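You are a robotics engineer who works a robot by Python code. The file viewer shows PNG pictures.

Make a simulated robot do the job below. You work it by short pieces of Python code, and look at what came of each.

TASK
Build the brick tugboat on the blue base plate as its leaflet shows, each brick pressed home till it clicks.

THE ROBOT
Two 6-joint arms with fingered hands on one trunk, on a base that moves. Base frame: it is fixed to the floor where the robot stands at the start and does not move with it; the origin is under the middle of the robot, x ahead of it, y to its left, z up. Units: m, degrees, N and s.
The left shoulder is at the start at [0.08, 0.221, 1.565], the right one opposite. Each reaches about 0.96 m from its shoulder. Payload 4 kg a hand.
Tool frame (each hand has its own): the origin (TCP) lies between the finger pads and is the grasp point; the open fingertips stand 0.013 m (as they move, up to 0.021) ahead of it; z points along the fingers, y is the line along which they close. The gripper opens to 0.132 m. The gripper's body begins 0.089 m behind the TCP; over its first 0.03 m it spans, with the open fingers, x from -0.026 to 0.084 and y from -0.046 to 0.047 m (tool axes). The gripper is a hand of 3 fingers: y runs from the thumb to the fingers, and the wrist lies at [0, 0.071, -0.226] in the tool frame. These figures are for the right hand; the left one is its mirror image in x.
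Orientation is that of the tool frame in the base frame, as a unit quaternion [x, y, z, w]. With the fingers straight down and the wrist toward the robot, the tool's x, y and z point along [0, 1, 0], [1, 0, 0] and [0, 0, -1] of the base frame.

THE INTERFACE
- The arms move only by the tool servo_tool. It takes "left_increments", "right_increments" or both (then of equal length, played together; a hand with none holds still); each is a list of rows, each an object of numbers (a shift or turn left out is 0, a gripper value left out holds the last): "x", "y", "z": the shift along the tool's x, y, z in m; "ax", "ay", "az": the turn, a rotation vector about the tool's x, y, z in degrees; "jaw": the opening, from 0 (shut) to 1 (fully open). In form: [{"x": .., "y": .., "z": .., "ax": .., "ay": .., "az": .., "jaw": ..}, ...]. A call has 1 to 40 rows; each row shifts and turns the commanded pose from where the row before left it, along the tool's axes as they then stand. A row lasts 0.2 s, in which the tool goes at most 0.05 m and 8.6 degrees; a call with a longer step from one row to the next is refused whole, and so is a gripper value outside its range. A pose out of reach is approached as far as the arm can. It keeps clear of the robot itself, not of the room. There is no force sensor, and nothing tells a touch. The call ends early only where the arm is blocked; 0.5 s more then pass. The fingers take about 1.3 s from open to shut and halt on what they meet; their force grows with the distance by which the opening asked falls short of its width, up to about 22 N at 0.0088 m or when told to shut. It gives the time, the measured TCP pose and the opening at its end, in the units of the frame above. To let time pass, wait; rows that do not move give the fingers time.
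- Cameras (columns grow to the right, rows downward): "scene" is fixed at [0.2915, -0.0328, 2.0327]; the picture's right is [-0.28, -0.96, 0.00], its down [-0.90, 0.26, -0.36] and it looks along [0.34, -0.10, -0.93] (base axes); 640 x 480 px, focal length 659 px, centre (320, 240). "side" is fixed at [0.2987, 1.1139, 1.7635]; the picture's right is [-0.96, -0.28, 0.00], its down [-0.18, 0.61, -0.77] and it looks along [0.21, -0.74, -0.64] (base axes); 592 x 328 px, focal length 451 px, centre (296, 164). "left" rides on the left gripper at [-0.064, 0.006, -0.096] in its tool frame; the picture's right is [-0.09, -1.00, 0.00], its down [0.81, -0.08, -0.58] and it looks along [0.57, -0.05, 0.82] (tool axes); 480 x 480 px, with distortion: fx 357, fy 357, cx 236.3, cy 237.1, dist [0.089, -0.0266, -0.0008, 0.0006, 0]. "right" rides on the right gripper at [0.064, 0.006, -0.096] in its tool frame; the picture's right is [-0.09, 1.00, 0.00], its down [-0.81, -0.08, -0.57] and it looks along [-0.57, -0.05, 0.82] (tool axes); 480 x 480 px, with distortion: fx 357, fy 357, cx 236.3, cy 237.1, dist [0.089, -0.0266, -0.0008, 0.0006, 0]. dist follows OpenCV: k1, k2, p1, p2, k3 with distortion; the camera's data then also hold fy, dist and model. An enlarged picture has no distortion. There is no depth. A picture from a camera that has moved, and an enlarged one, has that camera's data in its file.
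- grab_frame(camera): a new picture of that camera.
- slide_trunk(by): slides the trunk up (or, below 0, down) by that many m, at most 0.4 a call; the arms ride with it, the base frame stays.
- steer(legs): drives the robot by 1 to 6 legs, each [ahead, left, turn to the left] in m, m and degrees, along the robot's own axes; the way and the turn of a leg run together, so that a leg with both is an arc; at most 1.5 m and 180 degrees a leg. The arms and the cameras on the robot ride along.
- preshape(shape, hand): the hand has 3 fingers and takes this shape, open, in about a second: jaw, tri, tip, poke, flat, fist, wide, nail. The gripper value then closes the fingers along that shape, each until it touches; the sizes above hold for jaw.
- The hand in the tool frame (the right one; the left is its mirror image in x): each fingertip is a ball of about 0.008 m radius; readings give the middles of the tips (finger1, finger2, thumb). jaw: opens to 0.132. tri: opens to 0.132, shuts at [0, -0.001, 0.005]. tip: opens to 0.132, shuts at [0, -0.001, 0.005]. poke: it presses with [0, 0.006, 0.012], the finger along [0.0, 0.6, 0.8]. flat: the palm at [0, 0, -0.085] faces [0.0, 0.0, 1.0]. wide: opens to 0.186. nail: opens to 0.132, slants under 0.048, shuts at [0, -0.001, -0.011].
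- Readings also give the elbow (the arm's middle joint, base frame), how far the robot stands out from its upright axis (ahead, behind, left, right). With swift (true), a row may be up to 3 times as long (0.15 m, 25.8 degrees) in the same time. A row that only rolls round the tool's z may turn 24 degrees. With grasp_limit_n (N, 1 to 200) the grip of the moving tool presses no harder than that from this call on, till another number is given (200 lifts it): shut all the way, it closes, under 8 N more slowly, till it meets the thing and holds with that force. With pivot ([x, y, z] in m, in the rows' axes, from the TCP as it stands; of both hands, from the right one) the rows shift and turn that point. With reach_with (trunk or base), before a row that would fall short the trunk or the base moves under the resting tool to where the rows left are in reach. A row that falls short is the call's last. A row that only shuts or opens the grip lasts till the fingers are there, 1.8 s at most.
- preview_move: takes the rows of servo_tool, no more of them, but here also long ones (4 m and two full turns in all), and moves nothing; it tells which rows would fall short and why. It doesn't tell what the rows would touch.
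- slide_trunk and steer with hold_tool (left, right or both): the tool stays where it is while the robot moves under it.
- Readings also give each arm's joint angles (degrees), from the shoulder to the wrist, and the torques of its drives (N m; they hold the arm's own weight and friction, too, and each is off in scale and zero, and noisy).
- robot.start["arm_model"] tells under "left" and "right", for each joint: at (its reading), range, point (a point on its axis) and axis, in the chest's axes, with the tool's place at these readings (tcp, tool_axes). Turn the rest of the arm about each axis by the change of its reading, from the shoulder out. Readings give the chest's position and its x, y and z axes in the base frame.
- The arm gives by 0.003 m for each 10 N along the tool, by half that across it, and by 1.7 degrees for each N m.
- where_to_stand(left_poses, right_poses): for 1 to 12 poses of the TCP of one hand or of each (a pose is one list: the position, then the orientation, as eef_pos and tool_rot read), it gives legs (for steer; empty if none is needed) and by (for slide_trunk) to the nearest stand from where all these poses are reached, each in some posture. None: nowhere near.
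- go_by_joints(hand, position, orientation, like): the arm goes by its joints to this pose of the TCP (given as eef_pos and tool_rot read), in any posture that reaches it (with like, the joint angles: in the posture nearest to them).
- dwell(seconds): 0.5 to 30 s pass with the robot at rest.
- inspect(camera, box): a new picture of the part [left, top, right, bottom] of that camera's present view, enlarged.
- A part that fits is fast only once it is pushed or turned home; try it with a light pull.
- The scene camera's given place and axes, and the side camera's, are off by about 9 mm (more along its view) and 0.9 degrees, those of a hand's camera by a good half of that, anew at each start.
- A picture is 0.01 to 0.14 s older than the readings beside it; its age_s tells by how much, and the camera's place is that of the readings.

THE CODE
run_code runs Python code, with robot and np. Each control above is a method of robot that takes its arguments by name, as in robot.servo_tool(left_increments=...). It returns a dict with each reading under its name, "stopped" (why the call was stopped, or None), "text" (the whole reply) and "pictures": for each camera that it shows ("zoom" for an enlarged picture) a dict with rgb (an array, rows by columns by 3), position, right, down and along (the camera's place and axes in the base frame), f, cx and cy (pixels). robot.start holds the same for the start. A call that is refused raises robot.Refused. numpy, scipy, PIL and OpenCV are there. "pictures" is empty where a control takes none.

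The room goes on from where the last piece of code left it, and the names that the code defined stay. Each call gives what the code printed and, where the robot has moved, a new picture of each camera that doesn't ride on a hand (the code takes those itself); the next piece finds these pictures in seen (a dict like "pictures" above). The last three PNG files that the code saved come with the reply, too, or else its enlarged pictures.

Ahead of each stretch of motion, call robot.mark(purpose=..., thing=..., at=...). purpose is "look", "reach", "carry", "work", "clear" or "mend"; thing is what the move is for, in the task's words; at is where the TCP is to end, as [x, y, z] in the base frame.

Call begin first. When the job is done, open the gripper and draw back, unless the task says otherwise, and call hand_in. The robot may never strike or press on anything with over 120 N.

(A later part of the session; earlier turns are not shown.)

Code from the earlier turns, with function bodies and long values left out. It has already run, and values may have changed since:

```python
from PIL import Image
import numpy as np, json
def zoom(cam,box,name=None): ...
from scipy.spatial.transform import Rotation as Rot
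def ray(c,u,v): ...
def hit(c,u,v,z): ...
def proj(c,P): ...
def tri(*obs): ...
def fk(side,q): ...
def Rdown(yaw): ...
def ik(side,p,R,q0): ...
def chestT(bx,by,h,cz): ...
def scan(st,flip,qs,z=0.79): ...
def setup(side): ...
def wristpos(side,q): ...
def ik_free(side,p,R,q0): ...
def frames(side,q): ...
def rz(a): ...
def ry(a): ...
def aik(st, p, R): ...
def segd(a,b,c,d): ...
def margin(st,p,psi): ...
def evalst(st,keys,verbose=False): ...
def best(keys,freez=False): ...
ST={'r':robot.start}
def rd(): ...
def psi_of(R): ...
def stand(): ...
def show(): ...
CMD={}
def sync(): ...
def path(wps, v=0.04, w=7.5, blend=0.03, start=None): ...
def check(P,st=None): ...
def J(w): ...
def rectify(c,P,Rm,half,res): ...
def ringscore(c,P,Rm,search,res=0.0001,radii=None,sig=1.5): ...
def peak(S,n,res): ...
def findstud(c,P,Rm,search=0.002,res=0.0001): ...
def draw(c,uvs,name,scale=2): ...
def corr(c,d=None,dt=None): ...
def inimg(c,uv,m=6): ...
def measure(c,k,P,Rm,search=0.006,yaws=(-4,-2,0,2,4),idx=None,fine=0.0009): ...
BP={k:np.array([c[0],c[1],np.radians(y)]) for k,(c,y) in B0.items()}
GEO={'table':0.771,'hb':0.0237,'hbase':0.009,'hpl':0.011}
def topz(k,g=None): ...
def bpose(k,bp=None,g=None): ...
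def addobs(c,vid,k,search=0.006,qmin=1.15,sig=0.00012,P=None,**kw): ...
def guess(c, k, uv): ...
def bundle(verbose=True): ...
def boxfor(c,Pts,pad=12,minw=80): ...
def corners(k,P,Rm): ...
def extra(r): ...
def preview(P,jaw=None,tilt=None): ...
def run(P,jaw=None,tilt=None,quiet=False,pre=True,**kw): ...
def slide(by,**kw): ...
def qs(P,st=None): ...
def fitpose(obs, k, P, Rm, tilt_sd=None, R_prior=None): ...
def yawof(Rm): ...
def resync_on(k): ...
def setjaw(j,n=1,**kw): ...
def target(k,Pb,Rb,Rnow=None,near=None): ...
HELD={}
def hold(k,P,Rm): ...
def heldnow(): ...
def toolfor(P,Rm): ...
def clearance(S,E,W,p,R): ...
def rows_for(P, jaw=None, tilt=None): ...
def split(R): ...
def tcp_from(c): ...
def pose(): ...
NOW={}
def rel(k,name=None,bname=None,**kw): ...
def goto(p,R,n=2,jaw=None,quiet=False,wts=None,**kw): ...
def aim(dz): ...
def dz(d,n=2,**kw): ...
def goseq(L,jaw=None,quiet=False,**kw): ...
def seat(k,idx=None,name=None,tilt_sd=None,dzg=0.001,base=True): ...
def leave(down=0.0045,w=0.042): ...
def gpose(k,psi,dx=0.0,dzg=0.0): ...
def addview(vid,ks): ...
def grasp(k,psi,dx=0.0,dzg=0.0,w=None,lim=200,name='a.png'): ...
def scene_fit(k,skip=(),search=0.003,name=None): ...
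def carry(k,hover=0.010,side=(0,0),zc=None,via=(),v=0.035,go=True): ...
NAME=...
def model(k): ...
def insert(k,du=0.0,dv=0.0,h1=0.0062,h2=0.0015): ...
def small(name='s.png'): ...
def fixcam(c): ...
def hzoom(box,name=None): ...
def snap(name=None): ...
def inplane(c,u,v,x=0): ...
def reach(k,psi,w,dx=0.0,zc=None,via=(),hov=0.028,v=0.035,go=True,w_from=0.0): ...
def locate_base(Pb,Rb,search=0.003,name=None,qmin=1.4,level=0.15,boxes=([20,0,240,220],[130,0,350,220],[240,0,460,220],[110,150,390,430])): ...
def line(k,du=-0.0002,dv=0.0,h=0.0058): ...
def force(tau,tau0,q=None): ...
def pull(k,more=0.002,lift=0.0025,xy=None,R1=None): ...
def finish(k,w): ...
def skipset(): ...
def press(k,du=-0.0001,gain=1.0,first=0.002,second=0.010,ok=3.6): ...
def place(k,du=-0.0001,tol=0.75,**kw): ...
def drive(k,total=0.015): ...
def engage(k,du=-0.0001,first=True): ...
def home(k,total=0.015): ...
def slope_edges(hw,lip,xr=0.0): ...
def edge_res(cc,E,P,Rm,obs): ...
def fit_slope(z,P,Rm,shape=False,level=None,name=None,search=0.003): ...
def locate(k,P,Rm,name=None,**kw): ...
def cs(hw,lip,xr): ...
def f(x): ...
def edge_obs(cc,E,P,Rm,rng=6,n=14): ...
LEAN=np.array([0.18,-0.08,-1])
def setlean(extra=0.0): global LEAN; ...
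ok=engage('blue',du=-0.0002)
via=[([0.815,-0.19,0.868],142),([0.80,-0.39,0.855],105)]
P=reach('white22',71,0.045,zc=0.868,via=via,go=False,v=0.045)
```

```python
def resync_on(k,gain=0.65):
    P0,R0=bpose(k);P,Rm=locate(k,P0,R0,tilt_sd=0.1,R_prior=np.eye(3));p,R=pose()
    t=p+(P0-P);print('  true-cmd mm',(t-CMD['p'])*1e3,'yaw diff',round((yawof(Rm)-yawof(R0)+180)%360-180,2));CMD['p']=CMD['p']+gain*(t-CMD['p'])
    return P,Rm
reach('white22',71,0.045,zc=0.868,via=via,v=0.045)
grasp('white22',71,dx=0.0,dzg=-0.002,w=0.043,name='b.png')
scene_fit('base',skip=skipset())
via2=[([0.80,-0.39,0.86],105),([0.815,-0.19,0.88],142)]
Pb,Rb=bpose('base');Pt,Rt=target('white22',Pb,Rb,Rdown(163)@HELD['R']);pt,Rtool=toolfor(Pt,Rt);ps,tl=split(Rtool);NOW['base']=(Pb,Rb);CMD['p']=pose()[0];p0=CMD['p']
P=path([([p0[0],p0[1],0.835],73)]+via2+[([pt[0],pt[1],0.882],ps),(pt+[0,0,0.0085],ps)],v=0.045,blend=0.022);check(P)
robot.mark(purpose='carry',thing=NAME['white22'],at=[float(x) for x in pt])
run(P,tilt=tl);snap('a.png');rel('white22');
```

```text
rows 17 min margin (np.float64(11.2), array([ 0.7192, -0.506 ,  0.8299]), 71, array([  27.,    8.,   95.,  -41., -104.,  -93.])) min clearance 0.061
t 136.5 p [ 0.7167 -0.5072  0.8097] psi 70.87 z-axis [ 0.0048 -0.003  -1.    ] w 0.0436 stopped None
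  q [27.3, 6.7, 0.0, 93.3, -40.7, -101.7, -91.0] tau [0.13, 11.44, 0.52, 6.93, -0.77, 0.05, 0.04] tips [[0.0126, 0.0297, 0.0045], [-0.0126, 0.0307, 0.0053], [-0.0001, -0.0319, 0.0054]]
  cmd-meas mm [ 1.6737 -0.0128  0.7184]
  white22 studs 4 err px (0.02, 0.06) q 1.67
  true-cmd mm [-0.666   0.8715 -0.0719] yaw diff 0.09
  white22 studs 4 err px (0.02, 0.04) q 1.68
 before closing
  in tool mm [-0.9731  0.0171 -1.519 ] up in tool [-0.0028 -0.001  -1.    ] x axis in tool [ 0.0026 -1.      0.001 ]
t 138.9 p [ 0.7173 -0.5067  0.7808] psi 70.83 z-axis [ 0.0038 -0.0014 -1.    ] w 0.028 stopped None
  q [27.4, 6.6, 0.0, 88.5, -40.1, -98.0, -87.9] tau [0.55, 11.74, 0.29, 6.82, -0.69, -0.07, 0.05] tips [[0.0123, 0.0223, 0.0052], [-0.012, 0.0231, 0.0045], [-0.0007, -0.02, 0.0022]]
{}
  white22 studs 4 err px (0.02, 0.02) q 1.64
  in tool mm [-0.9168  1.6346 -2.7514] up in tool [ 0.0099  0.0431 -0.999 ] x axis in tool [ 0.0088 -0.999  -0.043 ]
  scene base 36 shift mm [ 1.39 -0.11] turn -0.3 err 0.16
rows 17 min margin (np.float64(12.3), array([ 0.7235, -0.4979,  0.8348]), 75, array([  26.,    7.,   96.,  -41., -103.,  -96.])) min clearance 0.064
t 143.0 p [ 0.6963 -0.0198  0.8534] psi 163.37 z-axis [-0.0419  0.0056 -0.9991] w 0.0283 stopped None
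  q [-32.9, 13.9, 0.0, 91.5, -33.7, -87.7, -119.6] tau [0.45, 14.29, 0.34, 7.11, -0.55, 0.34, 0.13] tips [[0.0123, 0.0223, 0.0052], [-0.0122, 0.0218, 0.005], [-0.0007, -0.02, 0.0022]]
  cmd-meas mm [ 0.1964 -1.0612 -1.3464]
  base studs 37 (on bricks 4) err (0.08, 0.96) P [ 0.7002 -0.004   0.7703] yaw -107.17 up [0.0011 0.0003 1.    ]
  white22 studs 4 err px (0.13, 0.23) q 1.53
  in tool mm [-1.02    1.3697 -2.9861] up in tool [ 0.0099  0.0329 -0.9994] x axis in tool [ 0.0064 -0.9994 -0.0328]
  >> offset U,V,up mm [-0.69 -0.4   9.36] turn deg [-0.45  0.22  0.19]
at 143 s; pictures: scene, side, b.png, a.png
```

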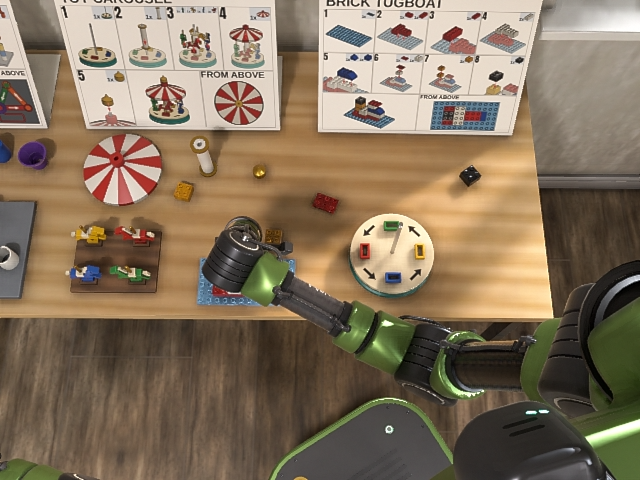

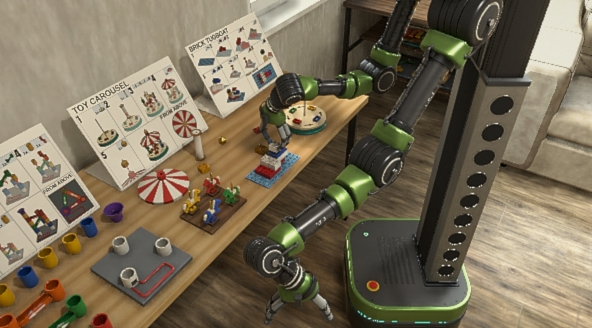

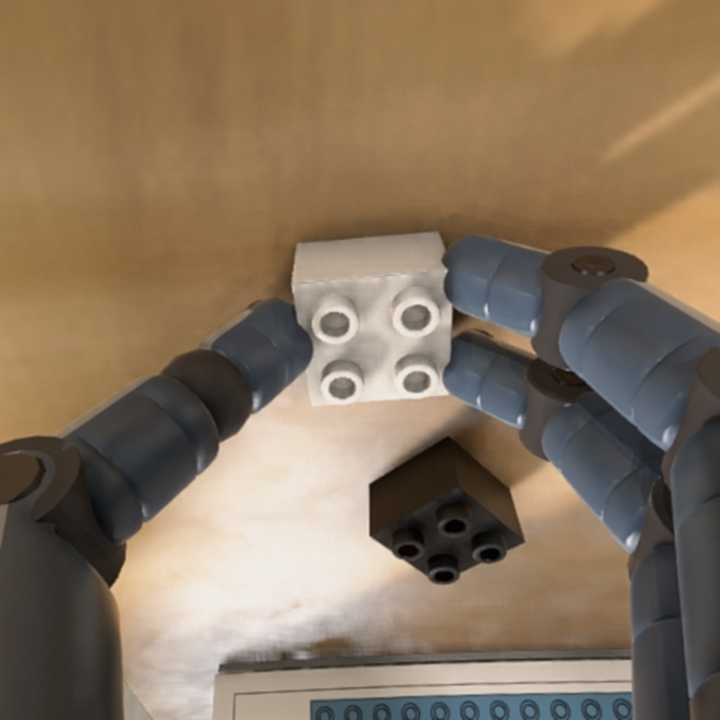

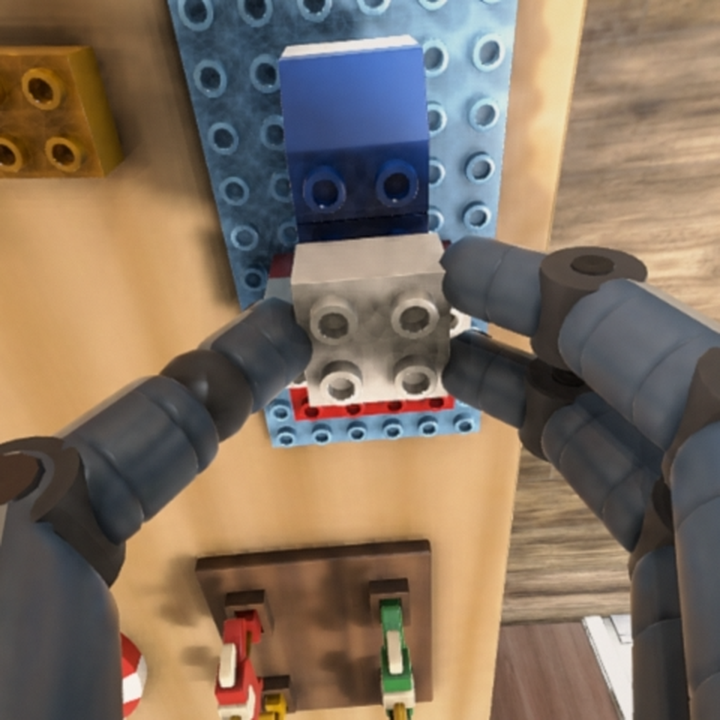

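```python
def seatit(k,du=-0.0002,zb=0.0,total=0.013,first=True,extra=0.0,lift=0.0035):
    engage(k,du=du,first=first)
    if NOW['e'][2]-zb>3.85: print('NOT ENGAGED');return False
    setlean(extra);e,a=drive(k,total)
    if e[2]-zb<0.4 and abs(a[:2]).max()<0.9: pull(k,lift=lift);return True
    print('NOT HOME');return False
seatit('white22',zb=-0.45)
```

```text
base studs 36 (on bricks 4) err (0.11, 0.88) P [ 0.7006 -0.0037  0.7704] yaw -107.26 up [-0.0003  0.0029  1.    ]
  white22 studs 4 err px (0.13, 0.24) q 1.51
  in tool mm [-1.0285  1.3792 -2.9836] up in tool [ 0.0099  0.0328 -0.9994] x axis in tool [ 0.0061 -0.9994 -0.0328]
  >> offset U,V,up mm [-0.54  0.56  5.61] turn deg [ 0.03 -0.34  0.19]
  base studs 38 (on bricks 4) err (0.11, 1.13) P [ 0.6999 -0.006   0.7707] yaw -107.12 up [0.0007 0.003  1.    ]
  white22 studs 4 err px (0.12, 0.24) q 1.5
  in tool mm [-0.984   1.3374 -3.2758] up in tool [ 0.0118  0.0301 -0.9995] x axis in tool [ 0.0007 -0.9995 -0.0301]
  >> offset U,V,up mm [ 0.11 -0.02  3.32] turn deg [-0.11  0.26  0.  ]
  F [ 0.1149 -0.4768 -2.7001]
lean [ 0.1257 -0.08   -1.    ]
t 146.0 p [ 0.696  -0.0215  0.8436] psi 162.91 z-axis [-0.0274  0.0038 -0.9996] w 0.0296 stopped None
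  q [-32.9, 13.5, 0.0, 89.9, -34.4, -85.9, -117.9] tau [0.65, 4.34, 0.74, -0.71, 0.42, -0.27, 0.06] tips [[0.0118, 0.0216, 0.0041], [-0.0122, 0.0218, 0.005], [-0.0007, -0.02, 0.0022]]
  cmd-meas mm [ -1.0764  -1.3835 -11.2724]
  F [  0.1858   0.4631 -21.9178]
  base studs 37 (on bricks 5) err (0.14, 1.05) P [ 0.6997 -0.0051  0.7715] yaw -107.17 up [-0.0005  0.0041  1.    ]
  white22 studs 4 err px (0.15, 0.28) q 1.58
  in tool mm [-1.0699  1.4411 -4.5656] up in tool [ 0.0041  0.0238 -0.9997] x axis in tool [ 0.0019 -0.9997 -0.0238]
  >> offset U,V,up mm [-0.    0.05 -0.2 ] turn deg [-0.3   0.2  -0.02]
t 147.5 p [ 0.6958 -0.0209  0.8474] psi 162.81 z-axis [-0.0336  0.0008 -0.9994] w 0.0285 stopped None
  q [-33.1, 13.7, 0.0, 90.8, -34.4, -87.2, -118.6] tau [-0.14, 15.87, 0.4, 7.75, -0.69, 0.18, 0.01] tips [[0.0117, 0.0231, 0.0048], [-0.0123, 0.0232, 0.0046], [-0.0007, -0.02, 0.0022]]
  cmd-meas mm [ 0.6051 -0.6572  0.7155]
  base studs 35 (on bricks 5) err (0.11, 0.85) P [ 0.7001 -0.0064  0.7734] yaw -107.47 up [-0.0132  0.0317  0.9994]
  white22 studs 4 err px (0.06, 0.08) q 1.52
  in tool mm [-1.2015  1.9234 -3.0729] up in tool [-0.0133  0.0484 -0.9987] x axis in tool [ 0.0047 -0.9988 -0.0485]
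  >> offset U,V,up mm [ 0.01  0.06 -0.08] turn deg [-0.34  0.22  0.01]
  plate rose under the brick, mm 2.2
at 147 s; pictures: scene, side, s.png
```

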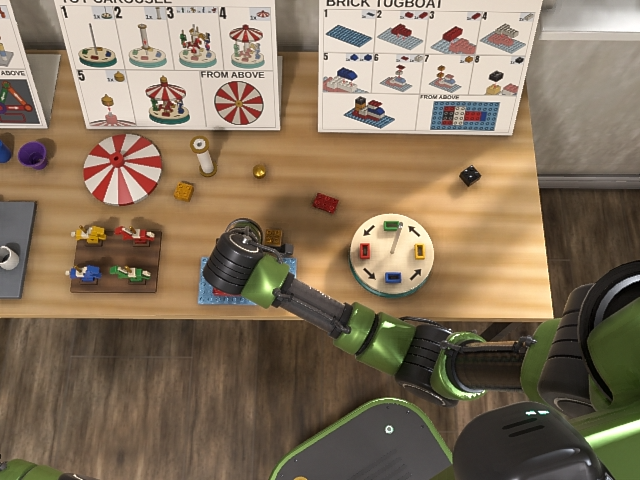

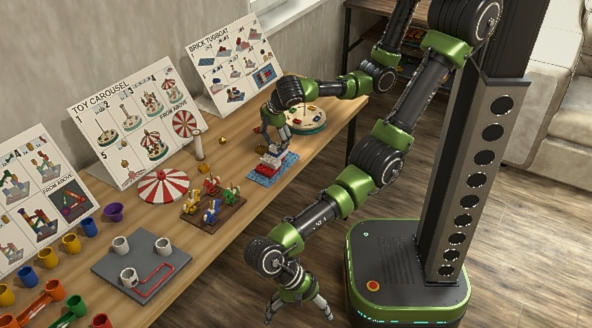

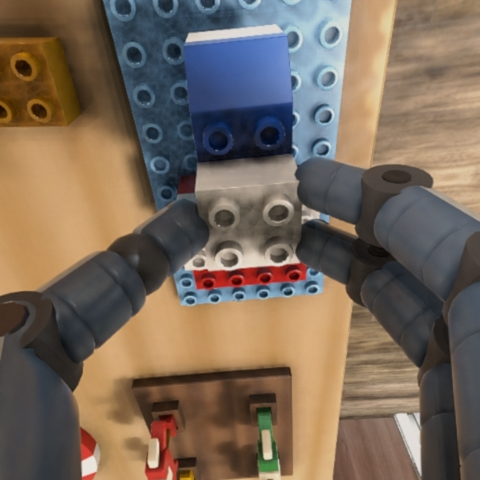

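```python
finish('white22',0.042)
reach('plate23',142,0.043,dx=-0.007,zc=0.885,v=0.04,hov=0.03)
t0=rd()['right_joint torques']
resync_on('plate23')
pg,ps=gpose('plate23',142,-0.007,0.0);pg[2]=GEO['table']+0.0133-0.002
run(path([(pg,ps)],v=0.011),jaw=J(0.040))
print('F',force(rd()['right_joint torques'],t0)[0]);snap('b.png')
P,Rm=locate('plate23',*bpose('plate23'));hold('plate23',P,Rm)
```

```text
rows 10 min margin (np.float64(24.4), array([ 0.707 , -0.0383,  0.8847]), 161, array([ -31.,   14.,   96.,  -36.,  -91., -121.])) min clearance 0.066
t 151.7 p [ 0.8235 -0.1971  0.8006] psi 142.12 z-axis [ 0.0017 -0.0013 -1.    ] w 0.0412 stopped None
  q [-8.7, 15.8, 0.0, 79.6, -35.6, -76.4, -115.8] tau [0.14, 15.1, 0.64, 7.69, -0.64, 0.37, 0.12] tips [[0.0121, 0.029, 0.005], [-0.0116, 0.0297, 0.0065], [0.0009, -0.0299, 0.0032]]
  cmd-meas mm [-0.1862 -1.7803 -1.0153]
  plate23 studs 6 err px (0.08, 0.26) q 1.57
  true-cmd mm [-0.0005  1.352   0.6064] yaw diff -0.11
t 153.2 p [ 0.8255 -0.1986  0.7744] psi 142.16 z-axis [ 0.0032  0.0021 -1.    ] w 0.0401 stopped None
  q [-8.4, 16.3, 0.0, 74.5, -36.1, -72.3, -113.1] tau [0.88, 11.95, 1.16, 4.51, -0.32, 0.14, 0.12] tips [[0.0118, 0.028, 0.0046], [-0.0123, 0.0273, 0.0054], [-0.0006, -0.0284, 0.0044]]
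  cmd-meas mm [-2.1021 -0.2267 -4.4563]
F [ 0.1833  0.6005 -7.9654]
  plate23 studs 6 err px (0.05, 0.22) q 1.55
  in tool mm [8.2646 0.5507 4.4675] up in tool [-0.0009  0.0008 -1.    ] x axis in tool [ 1.      0.0037 -0.0008]
at 153 s; pictures: scene, side, a.png, b.png
```

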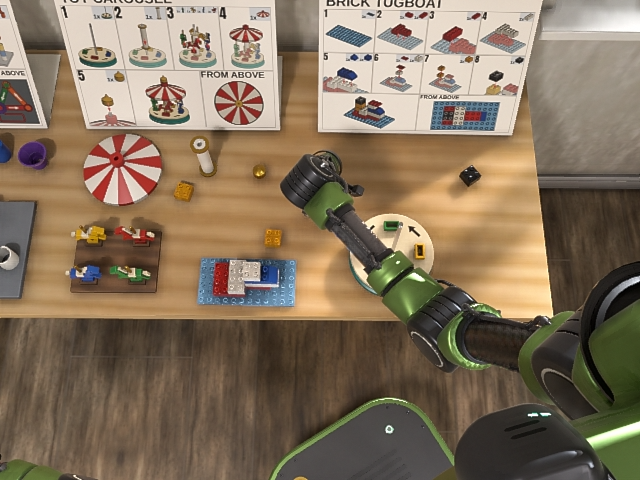

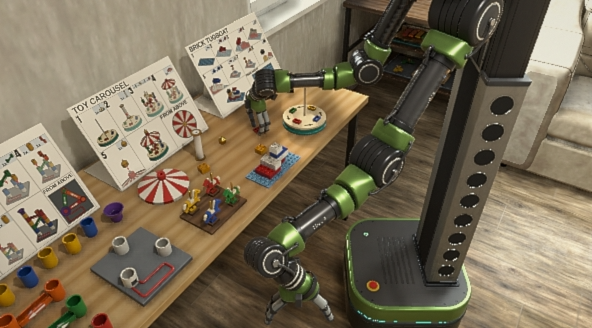

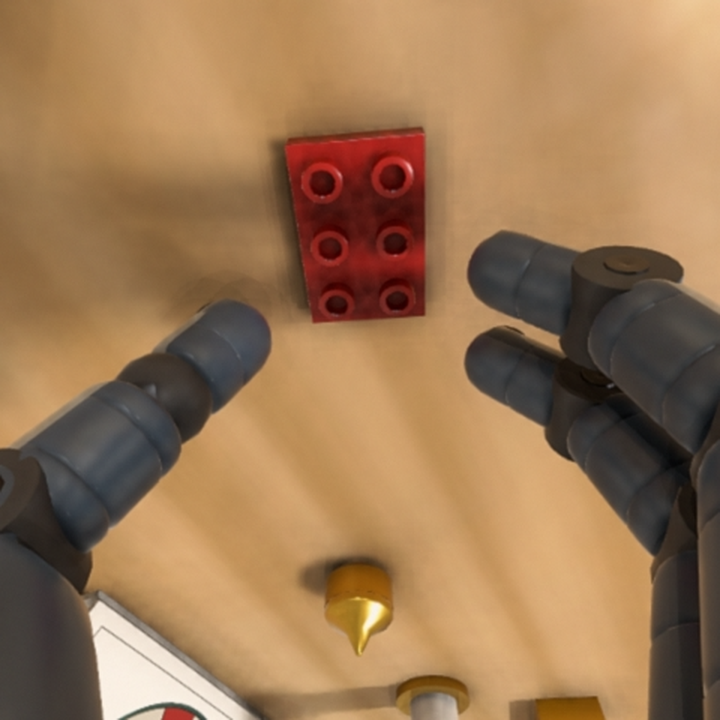

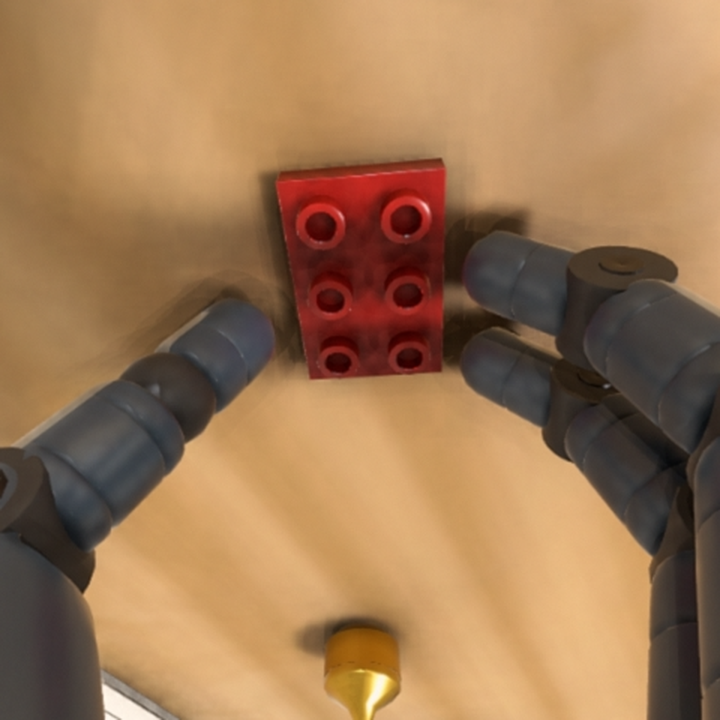

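```python
setjaw(0,grasp_limit_n=10)
print('F',force(rd()['right_joint torques'],t0)[0]);P,Rm=locate('plate23',P,Rm);hold('plate23',P,Rm);snap('a.png')
robot.mark(purpose='carry',thing=NAME['plate23'],at=[float(x) for x in CMD['p']+[0,0,0.018]])
goto(CMD['p']+[0,0,0.018],CMD['R'],wts=[3,3,5,7]);snap('b.png')
try:
    P,Rm=locate('plate23',*heldnow());hold('plate23',P,Rm)
except Exception as ex: print('no fit',ex)
```

```text
t 154.0 p [ 0.8254 -0.1994  0.7741] psi 142.06 z-axis [ 0.007   0.0003 -1.    ] w 0.0264 stopped None
  q [-8.4, 16.3, 0.0, 74.5, -36.4, -72.2, -112.9] tau [0.17, 9.99, 0.85, 3.86, -0.05, -0.13, 0.09] tips [[0.012, 0.0211, 0.0053], [-0.0121, 0.022, 0.0044], [-0.0007, -0.0228, 0.0037]]
{}
F [ 0.2017 -0.8085 -9.3606]
  plate23 studs 6 err px (0.05, 0.32) q 1.54
  in tool mm [ 8.3506 -1.2062  4.6537] up in tool [-0.0008 -0.0045 -1.    ] x axis in tool [ 0.9997 -0.0252 -0.0007]
t 155.5 p [ 0.8239 -0.1997  0.787 ] psi 142.12 z-axis [ 0.0038 -0.0024 -1.    ] w 0.0153 stopped None
  q [-8.5, 15.8, 0.0, 77.5, -35.8, -74.5, -114.6] tau [0.57, 15.95, 0.55, 7.46, -0.64, 0.16, 0.02] tips [[0.0119, 0.014, 0.0046], [-0.0124, 0.0155, 0.0051], [0.0002, -0.016, 0.0044]]
  cmd-meas mm [-0.5972  0.8275  1.0236]
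no fit need at least one array to concatenate
at 156 s; pictures: scene, side, a.png, b.png
```

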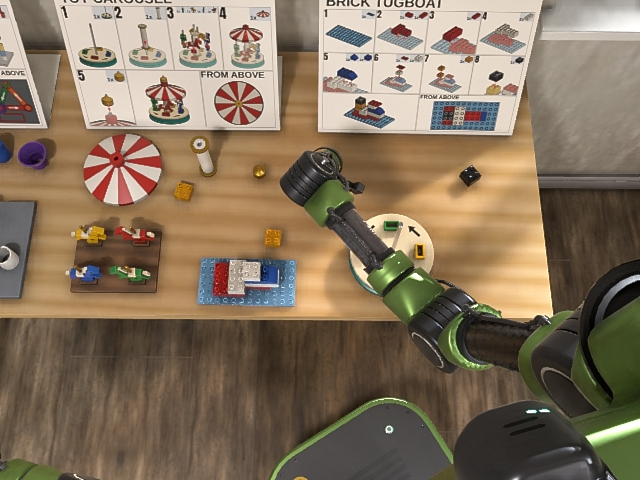

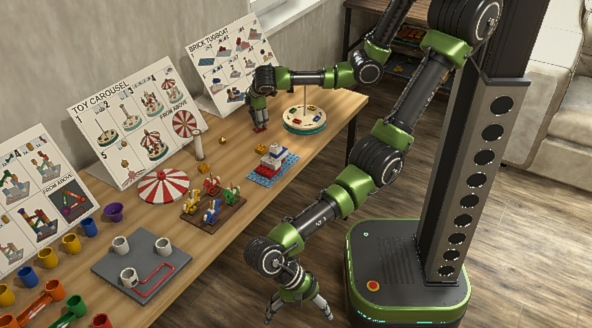

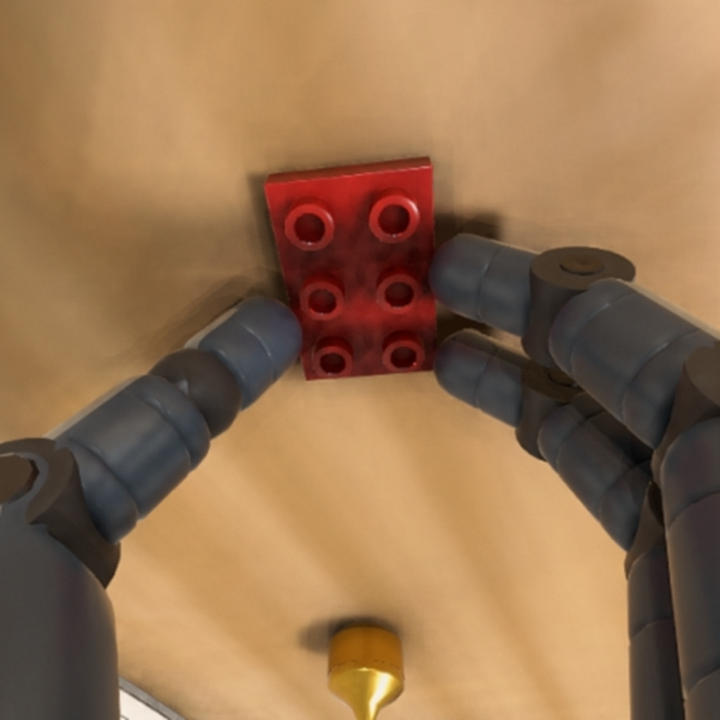

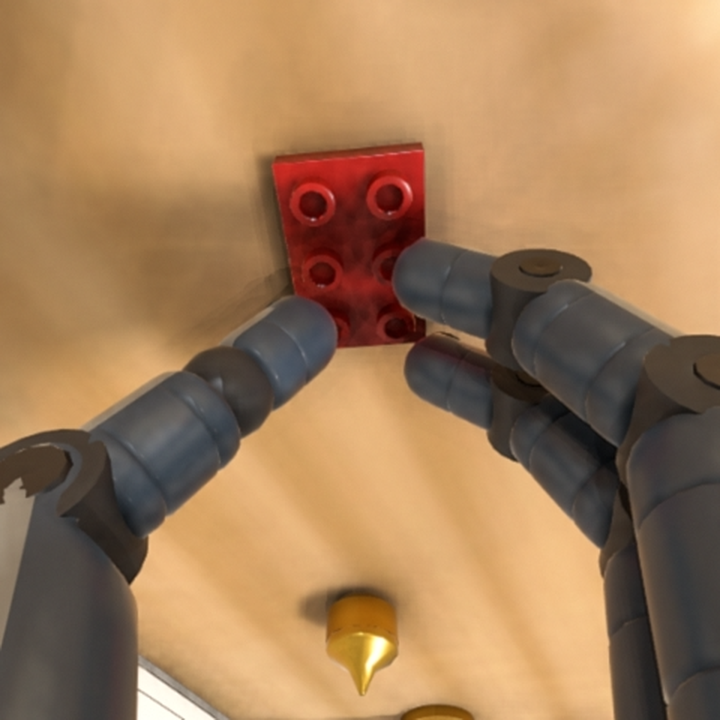

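```python
robot.mark(purpose='mend',thing=NAME['plate23'],at=[0.822,-0.2,0.80])
pg,ps=gpose('plate23',142,-0.004,0.0)
goto(np.array([pg[0],pg[1],0.80]),CMD['R'],2,quiet=True,grasp_limit_n=200)
r=robot.preshape(shape='nail',hand='right');ST['r']=r;CMD['jaw']=1.0;show();print(extra(r));snap('a.png')
P,Rm=locate('plate23',*bpose('plate23'),tilt_sd=0.1,R_prior=np.eye(3));print(P,yawof(Rm),bpose('plate23')[0])
setjaw(J(0.042));snap('b.png');
```

```text
t 158.0 p [ 0.8216 -0.2008  0.7996] psi 142.17 z-axis [ 0.0017  0.0009 -1.    ] w 0.1309 stopped None
  q [-8.4, 15.4, 0.0, 80.0, -35.5, -76.2, -116.0] tau [0.56, 15.0, 0.34, 7.58, -0.63, 0.28, 0.06] tips [[0.0124, 0.0664, 0.0082], [-0.0112, 0.0678, 0.0079], [0.0004, -0.0678, 0.0074]]
{}
  plate23 studs 6 err px (0.05, 0.19) q 1.58
[ 0.8198 -0.2069  0.7699] -127.53307043012673 [ 0.819  -0.2044  0.7696]
t 160.3 p [ 0.8216 -0.2008  0.7996] psi 142.17 z-axis [ 0.0017  0.0009 -1.    ] w 0.0407 stopped None
  q [-8.4, 15.4, 0.0, 80.0, -35.5, -76.2, -116.0] tau [0.54, 15.11, 0.67, 7.62, -0.6, 0.18, 0.0] tips [[0.0125, 0.0278, -0.0113], [-0.0124, 0.0287, -0.0113], [-0.0004, -0.0297, -0.011]]
{}
at 160 s; pictures: scene, side, a.png, b.png
```

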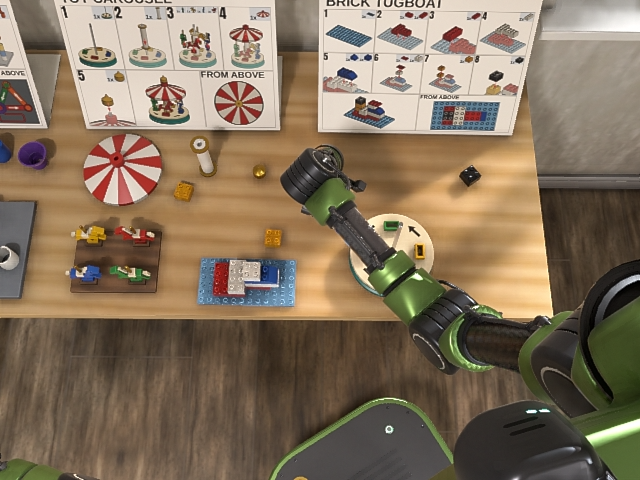

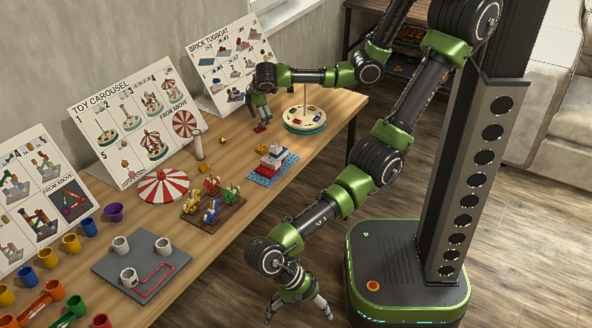

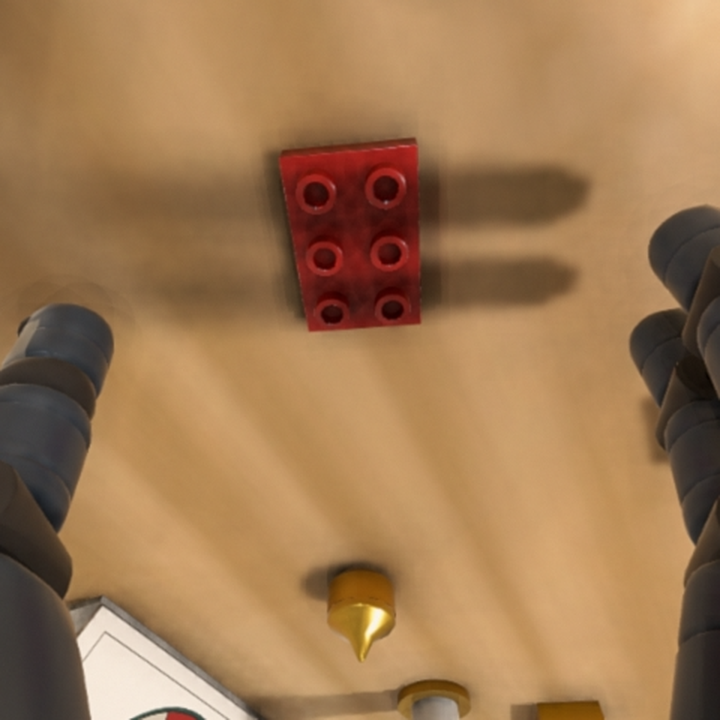

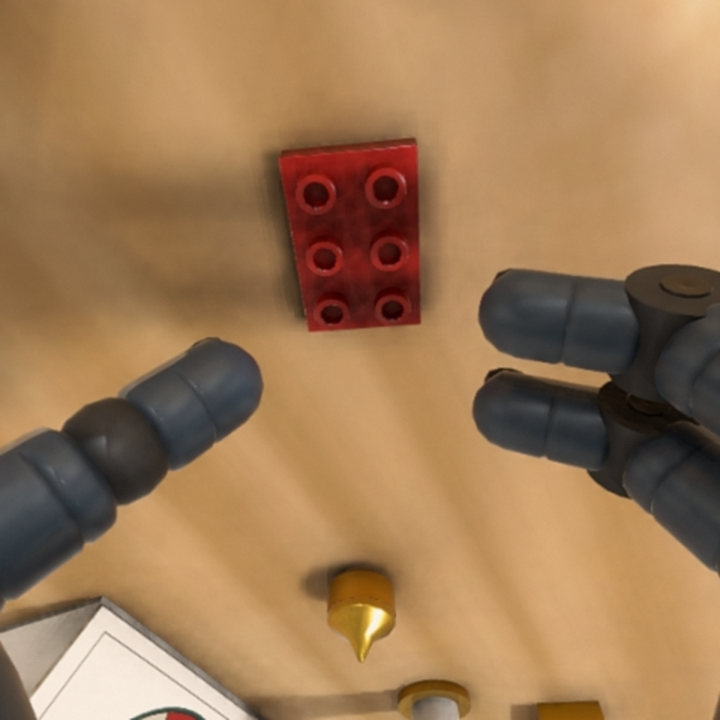

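```python
p,R=pose();BP['plate23']=np.array([P[0],P[1],np.radians(yawof(Rm))]);CMD['p']=p.copy();t0=rd()['right_joint torques']
pg,ps=gpose('plate23',142,-0.004,0.0);pg[2]=0.7562
robot.mark(purpose='reach',thing=NAME['plate23'],at=[float(x) for x in pg])
run(path([(pg,ps)],v=0.012))
print('F',force(rd()['right_joint torques'],t0)[0]);snap('a.png')
P,Rm=locate('plate23',*bpose('plate23'));hold('plate23',P,Rm)
```

```text
t 161.7 p [ 0.8232 -0.2032  0.7595] psi 142.62 z-axis [ 0.0009 -0.0031 -1.    ] w 0.0407 stopped None
  q [-8.0, 16.1, 0.0, 72.1, -36.6, -70.0, -112.3] tau [0.26, 14.36, 0.7, 6.55, -0.5, 0.4, 0.06] tips [[0.0125, 0.0278, -0.0113], [-0.0124, 0.0285, -0.0107], [0.0001, -0.0289, -0.012]]
  cmd-meas mm [-0.9055 -0.5708 -3.2917]
F [-0.6166  1.2269 -3.4324]
  plate23 studs 6 err px (0.09, 0.31) q 1.58
  in tool mm [  4.8915   0.8426 -11.2691] up in tool [ 0.0048 -0.0025 -1.    ] x axis in tool [1.     0.0011 0.0048]
at 162 s; pictures: scene, side, a.png
```

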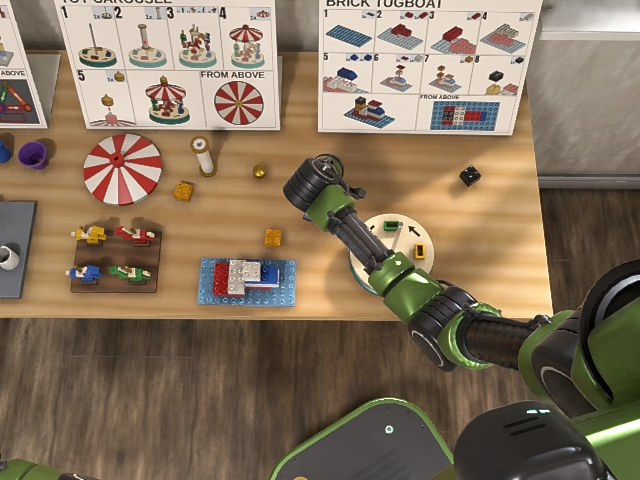

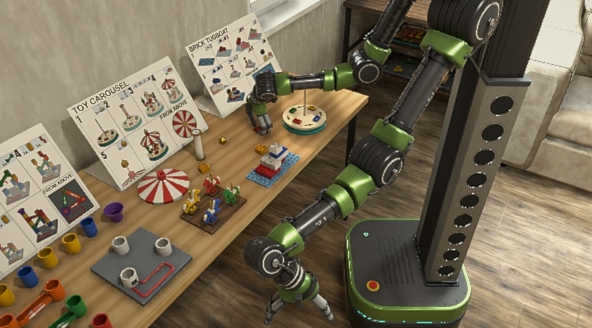

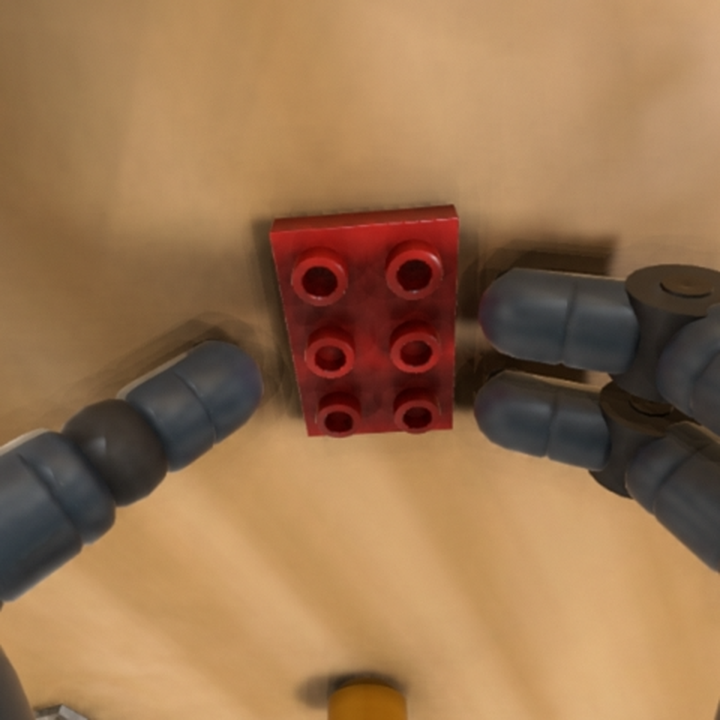

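```python
setjaw(0,grasp_limit_n=5)
print('F',force(rd()['right_joint torques'],t0)[0]);snap('a.png')
P,Rm=locate('plate23',P,Rm);hold('plate23',P,Rm)
robot.mark(purpose='carry',thing=NAME['plate23'],at=[float(x) for x in CMD['p']+[0,0,0.02]])
goto(CMD['p']+[0,0,0.02],CMD['R'],wts=[4,8,8]);snap('b.png')
try:
    P,Rm=locate('plate23',*heldnow());hold('plate23',P,Rm)
except Exception as ex: print('no fit',ex)
```

```text
t 162.9 p [ 0.8236 -0.2027  0.759 ] psi 142.64 z-axis [ 0.0023 -0.003  -1.    ] w 0.0278 stopped None
  q [-8.1, 16.1, 0.0, 72.1, -36.6, -69.8, -112.2] tau [0.36, 13.63, 0.57, 6.58, -0.38, 0.07, 0.07] tips [[0.0117, 0.0201, -0.0123], [-0.0125, 0.0212, -0.0111], [-0.0004, -0.0222, -0.0133]]
{}
F [-0.3601 -0.1109 -2.9088]
  plate23 studs 6 err px (0.06, 0.15) q 1.59
  in tool mm [  4.956   -1.339  -12.1799] up in tool [ 0.0038 -0.0029 -1.    ] x axis in tool [ 1.     -0.005   0.0038]
t 164.1 p [ 0.8224 -0.203   0.7769] psi 142.63 z-axis [ 0.0003 -0.0031 -1.    ] w 0.012 stopped None
  q [-8.0, 15.5, 0.0, 75.9, -35.9, -72.5, -114.4] tau [1.31, 15.91, 0.62, 7.43, -0.58, 0.17, 0.01] tips [[0.012, 0.014, -0.0109], [-0.0123, 0.0133, -0.0111], [0.0006, -0.0156, -0.0118]]
  cmd-meas mm [-0.1339 -0.7822 -0.665 ]
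no fit need at least one array to concatenate
at 164 s; pictures: scene, side, a.png, b.png
```

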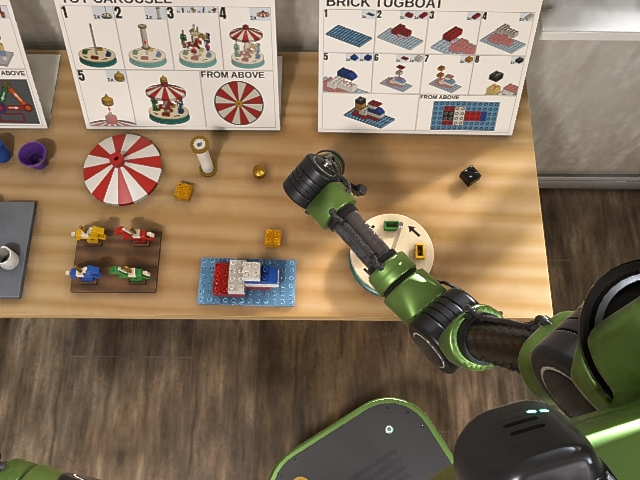

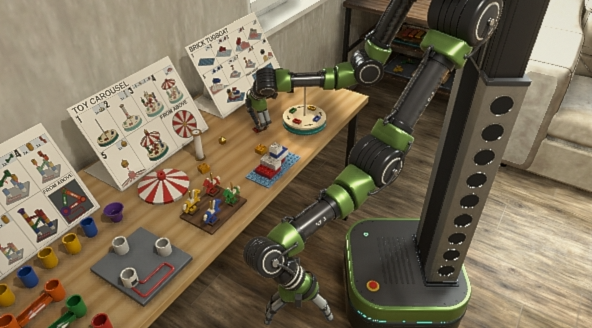

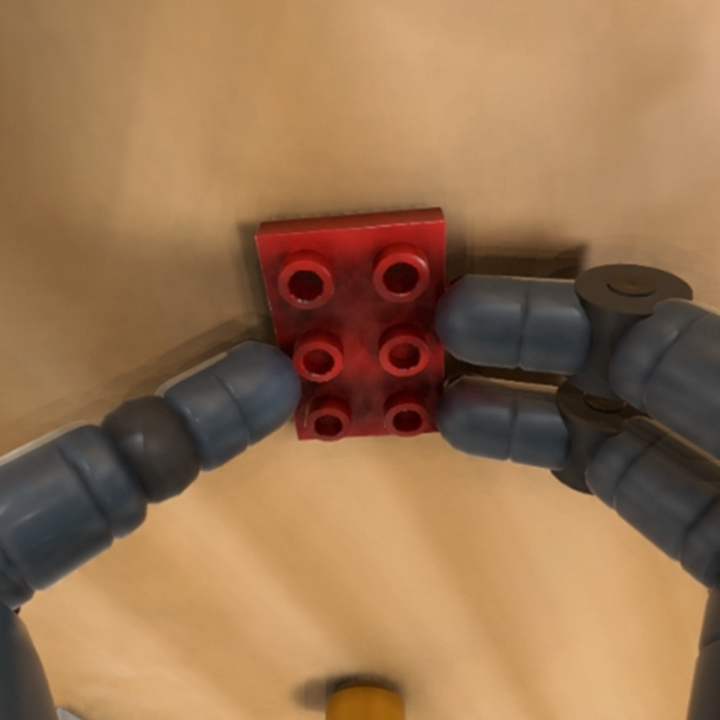

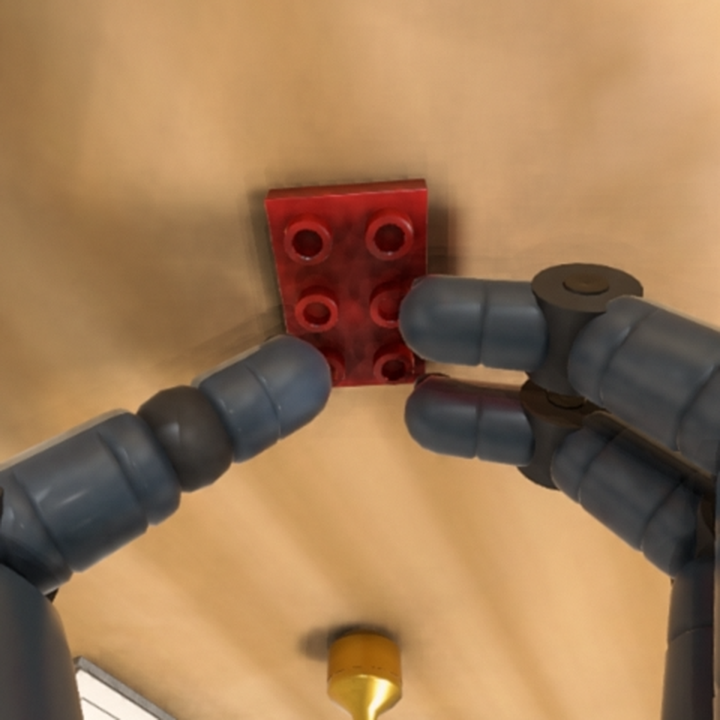

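```python
zn1=hzoom([250,165,350,265]);zn2=hzoom([255,235,335,315]);zn3=hzoom([150,205,230,285])
Image.fromarray(np.hstack([zn1['rgb'],zn2['rgb'],zn3['rgb']])).save('a.png')
za=zoom('side',[230,85,290,130]);zb=zoom('side',[255,290,345,328])
Image.fromarray(np.hstack([za['rgb'],zb['rgb']])).resize((1776,492),Image.LANCZOS).save('b.png')
cl=robot.inspect(camera='left',box=[400,130,480,290])['pictures']['zoom'];cl2=robot.inspect(camera='left',box=[0,130,100,290])['pictures']['zoom']
Image.fromarray(np.hstack([cl['rgb'],cl2['rgb']])).save('c.png')
show()
```

```text
t 164.1 p [ 0.8224 -0.203   0.7769] psi 142.63 z-axis [ 0.0003 -0.0031 -1.    ] w 0.012 stopped None
  q [-8.0, 15.5, 0.0, 75.9, -35.9, -72.5, -114.4] tau [1.31, 15.91, 0.62, 7.43, -0.58, 0.17, 0.01] tips [[0.012, 0.014, -0.0109], [-0.0123, 0.0133, -0.0111], [0.0006, -0.0156, -0.0118]]
at 164 s; pictures: a.png, b.png, c.png
```

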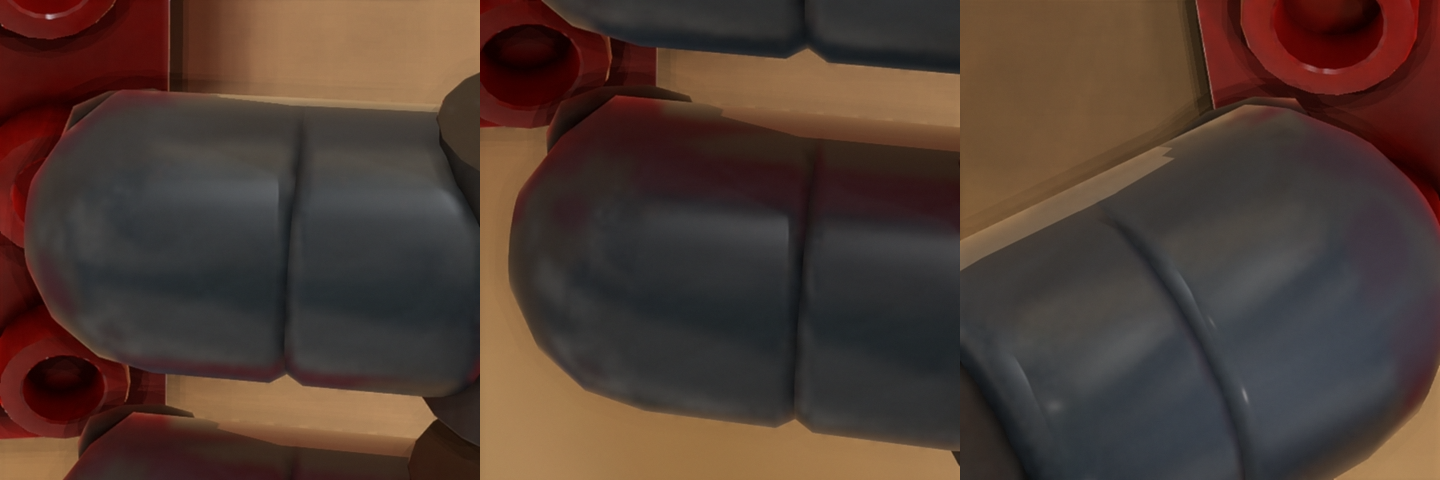

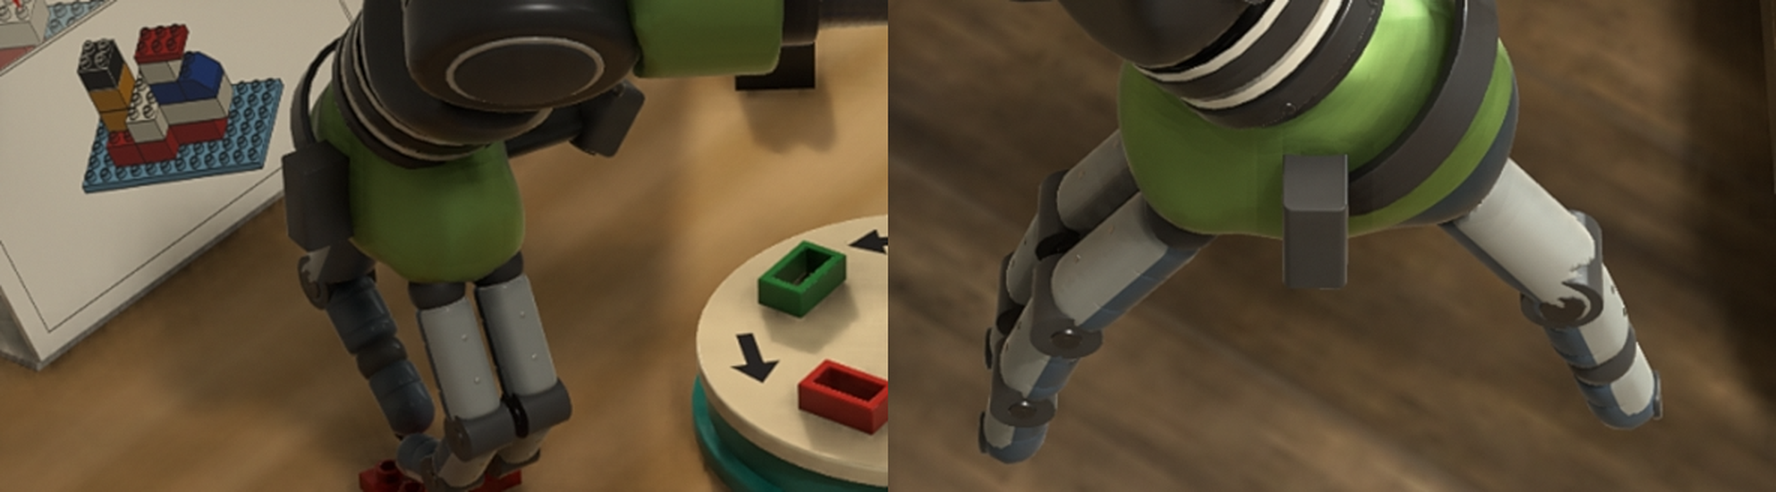

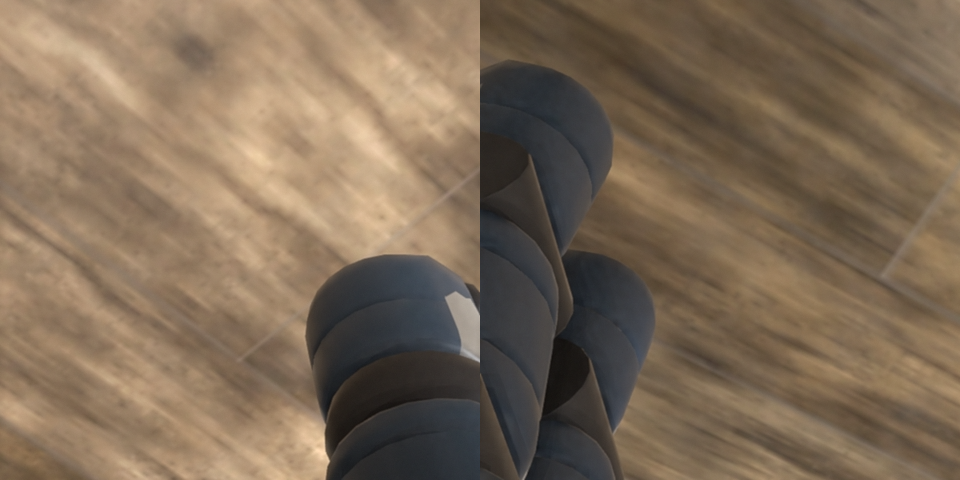

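```python
robot.mark(purpose='mend',thing=NAME['plate23'],at=[0.82,-0.207,0.762])
setjaw(J(0.040),grasp_limit_n=200)
P,Rm=locate('plate23',*bpose('plate23'),tilt_sd=0.1,R_prior=np.eye(3));p,R=pose();print(P,yawof(Rm))
BP['plate23']=np.array([P[0],P[1],np.radians(yawof(Rm))])
def want_in_tool(P,Rm,pin,ax=0.0):
    ps=yawof(Rm)%360-90;Rw=Rdown(ps)@Rot.from_euler('x',ax,degrees=True).as_matrix();pw=P-Rw@np.array(pin);p,R=pose()
    return CMD['p']+(pw-p),Rw@R.T@CMD['R']
p1,R1=want_in_tool(P,Rm,[0,-0.0005,-0.009],ax=-1.3)
goto(p1,R1,wts=[2,2,1.5,0.7])
P,Rm=locate('plate23',P,Rm);hold('plate23',P,Rm);snap('a.png');
```

```text
t 165.3 p [ 0.8226 -0.2029  0.7772] psi 142.63 z-axis [ 0.0006 -0.003  -1.    ] w 0.0388 stopped None
  q [-8.0, 15.6, 0.0, 75.9, -35.9, -72.6, -114.4] tau [0.05, 15.2, 0.5, 7.36, -0.62, 0.22, 0.06] tips [[0.0115, 0.0275, -0.0102], [-0.0119, 0.0282, -0.0101], [0.0002, -0.0287, -0.0117]]
{}
  plate23 studs 6 err px (0.04, 0.26) q 1.56
[ 0.822  -0.2082  0.7709] -128.15132948944344
t 166.5 p [ 0.8221 -0.2077  0.7613] psi 141.59 z-axis [-0.0154  0.0094 -0.9998] w 0.0388 stopped None
  q [-7.1, 15.9, 0.0, 73.2, -35.2, -71.3, -113.2] tau [0.64, 15.91, 0.64, 7.13, -0.59, 0.35, -0.01] tips [[0.0115, 0.0275, -0.0102], [-0.0119, 0.0282, -0.0101], [0.0002, -0.0287, -0.0117]]
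  cmd-meas mm [-1.0806 -0.8013 -0.3275]
  plate23 studs 6 err px (0.05, 0.12) q 1.62
  in tool mm [ 0.1171 -0.5534 -8.3137] up in tool [ 0.0024  0.0193 -0.9998] x axis in tool [ 1.     -0.0058  0.0023]
at 166 s; pictures: scene, side, a.png
```

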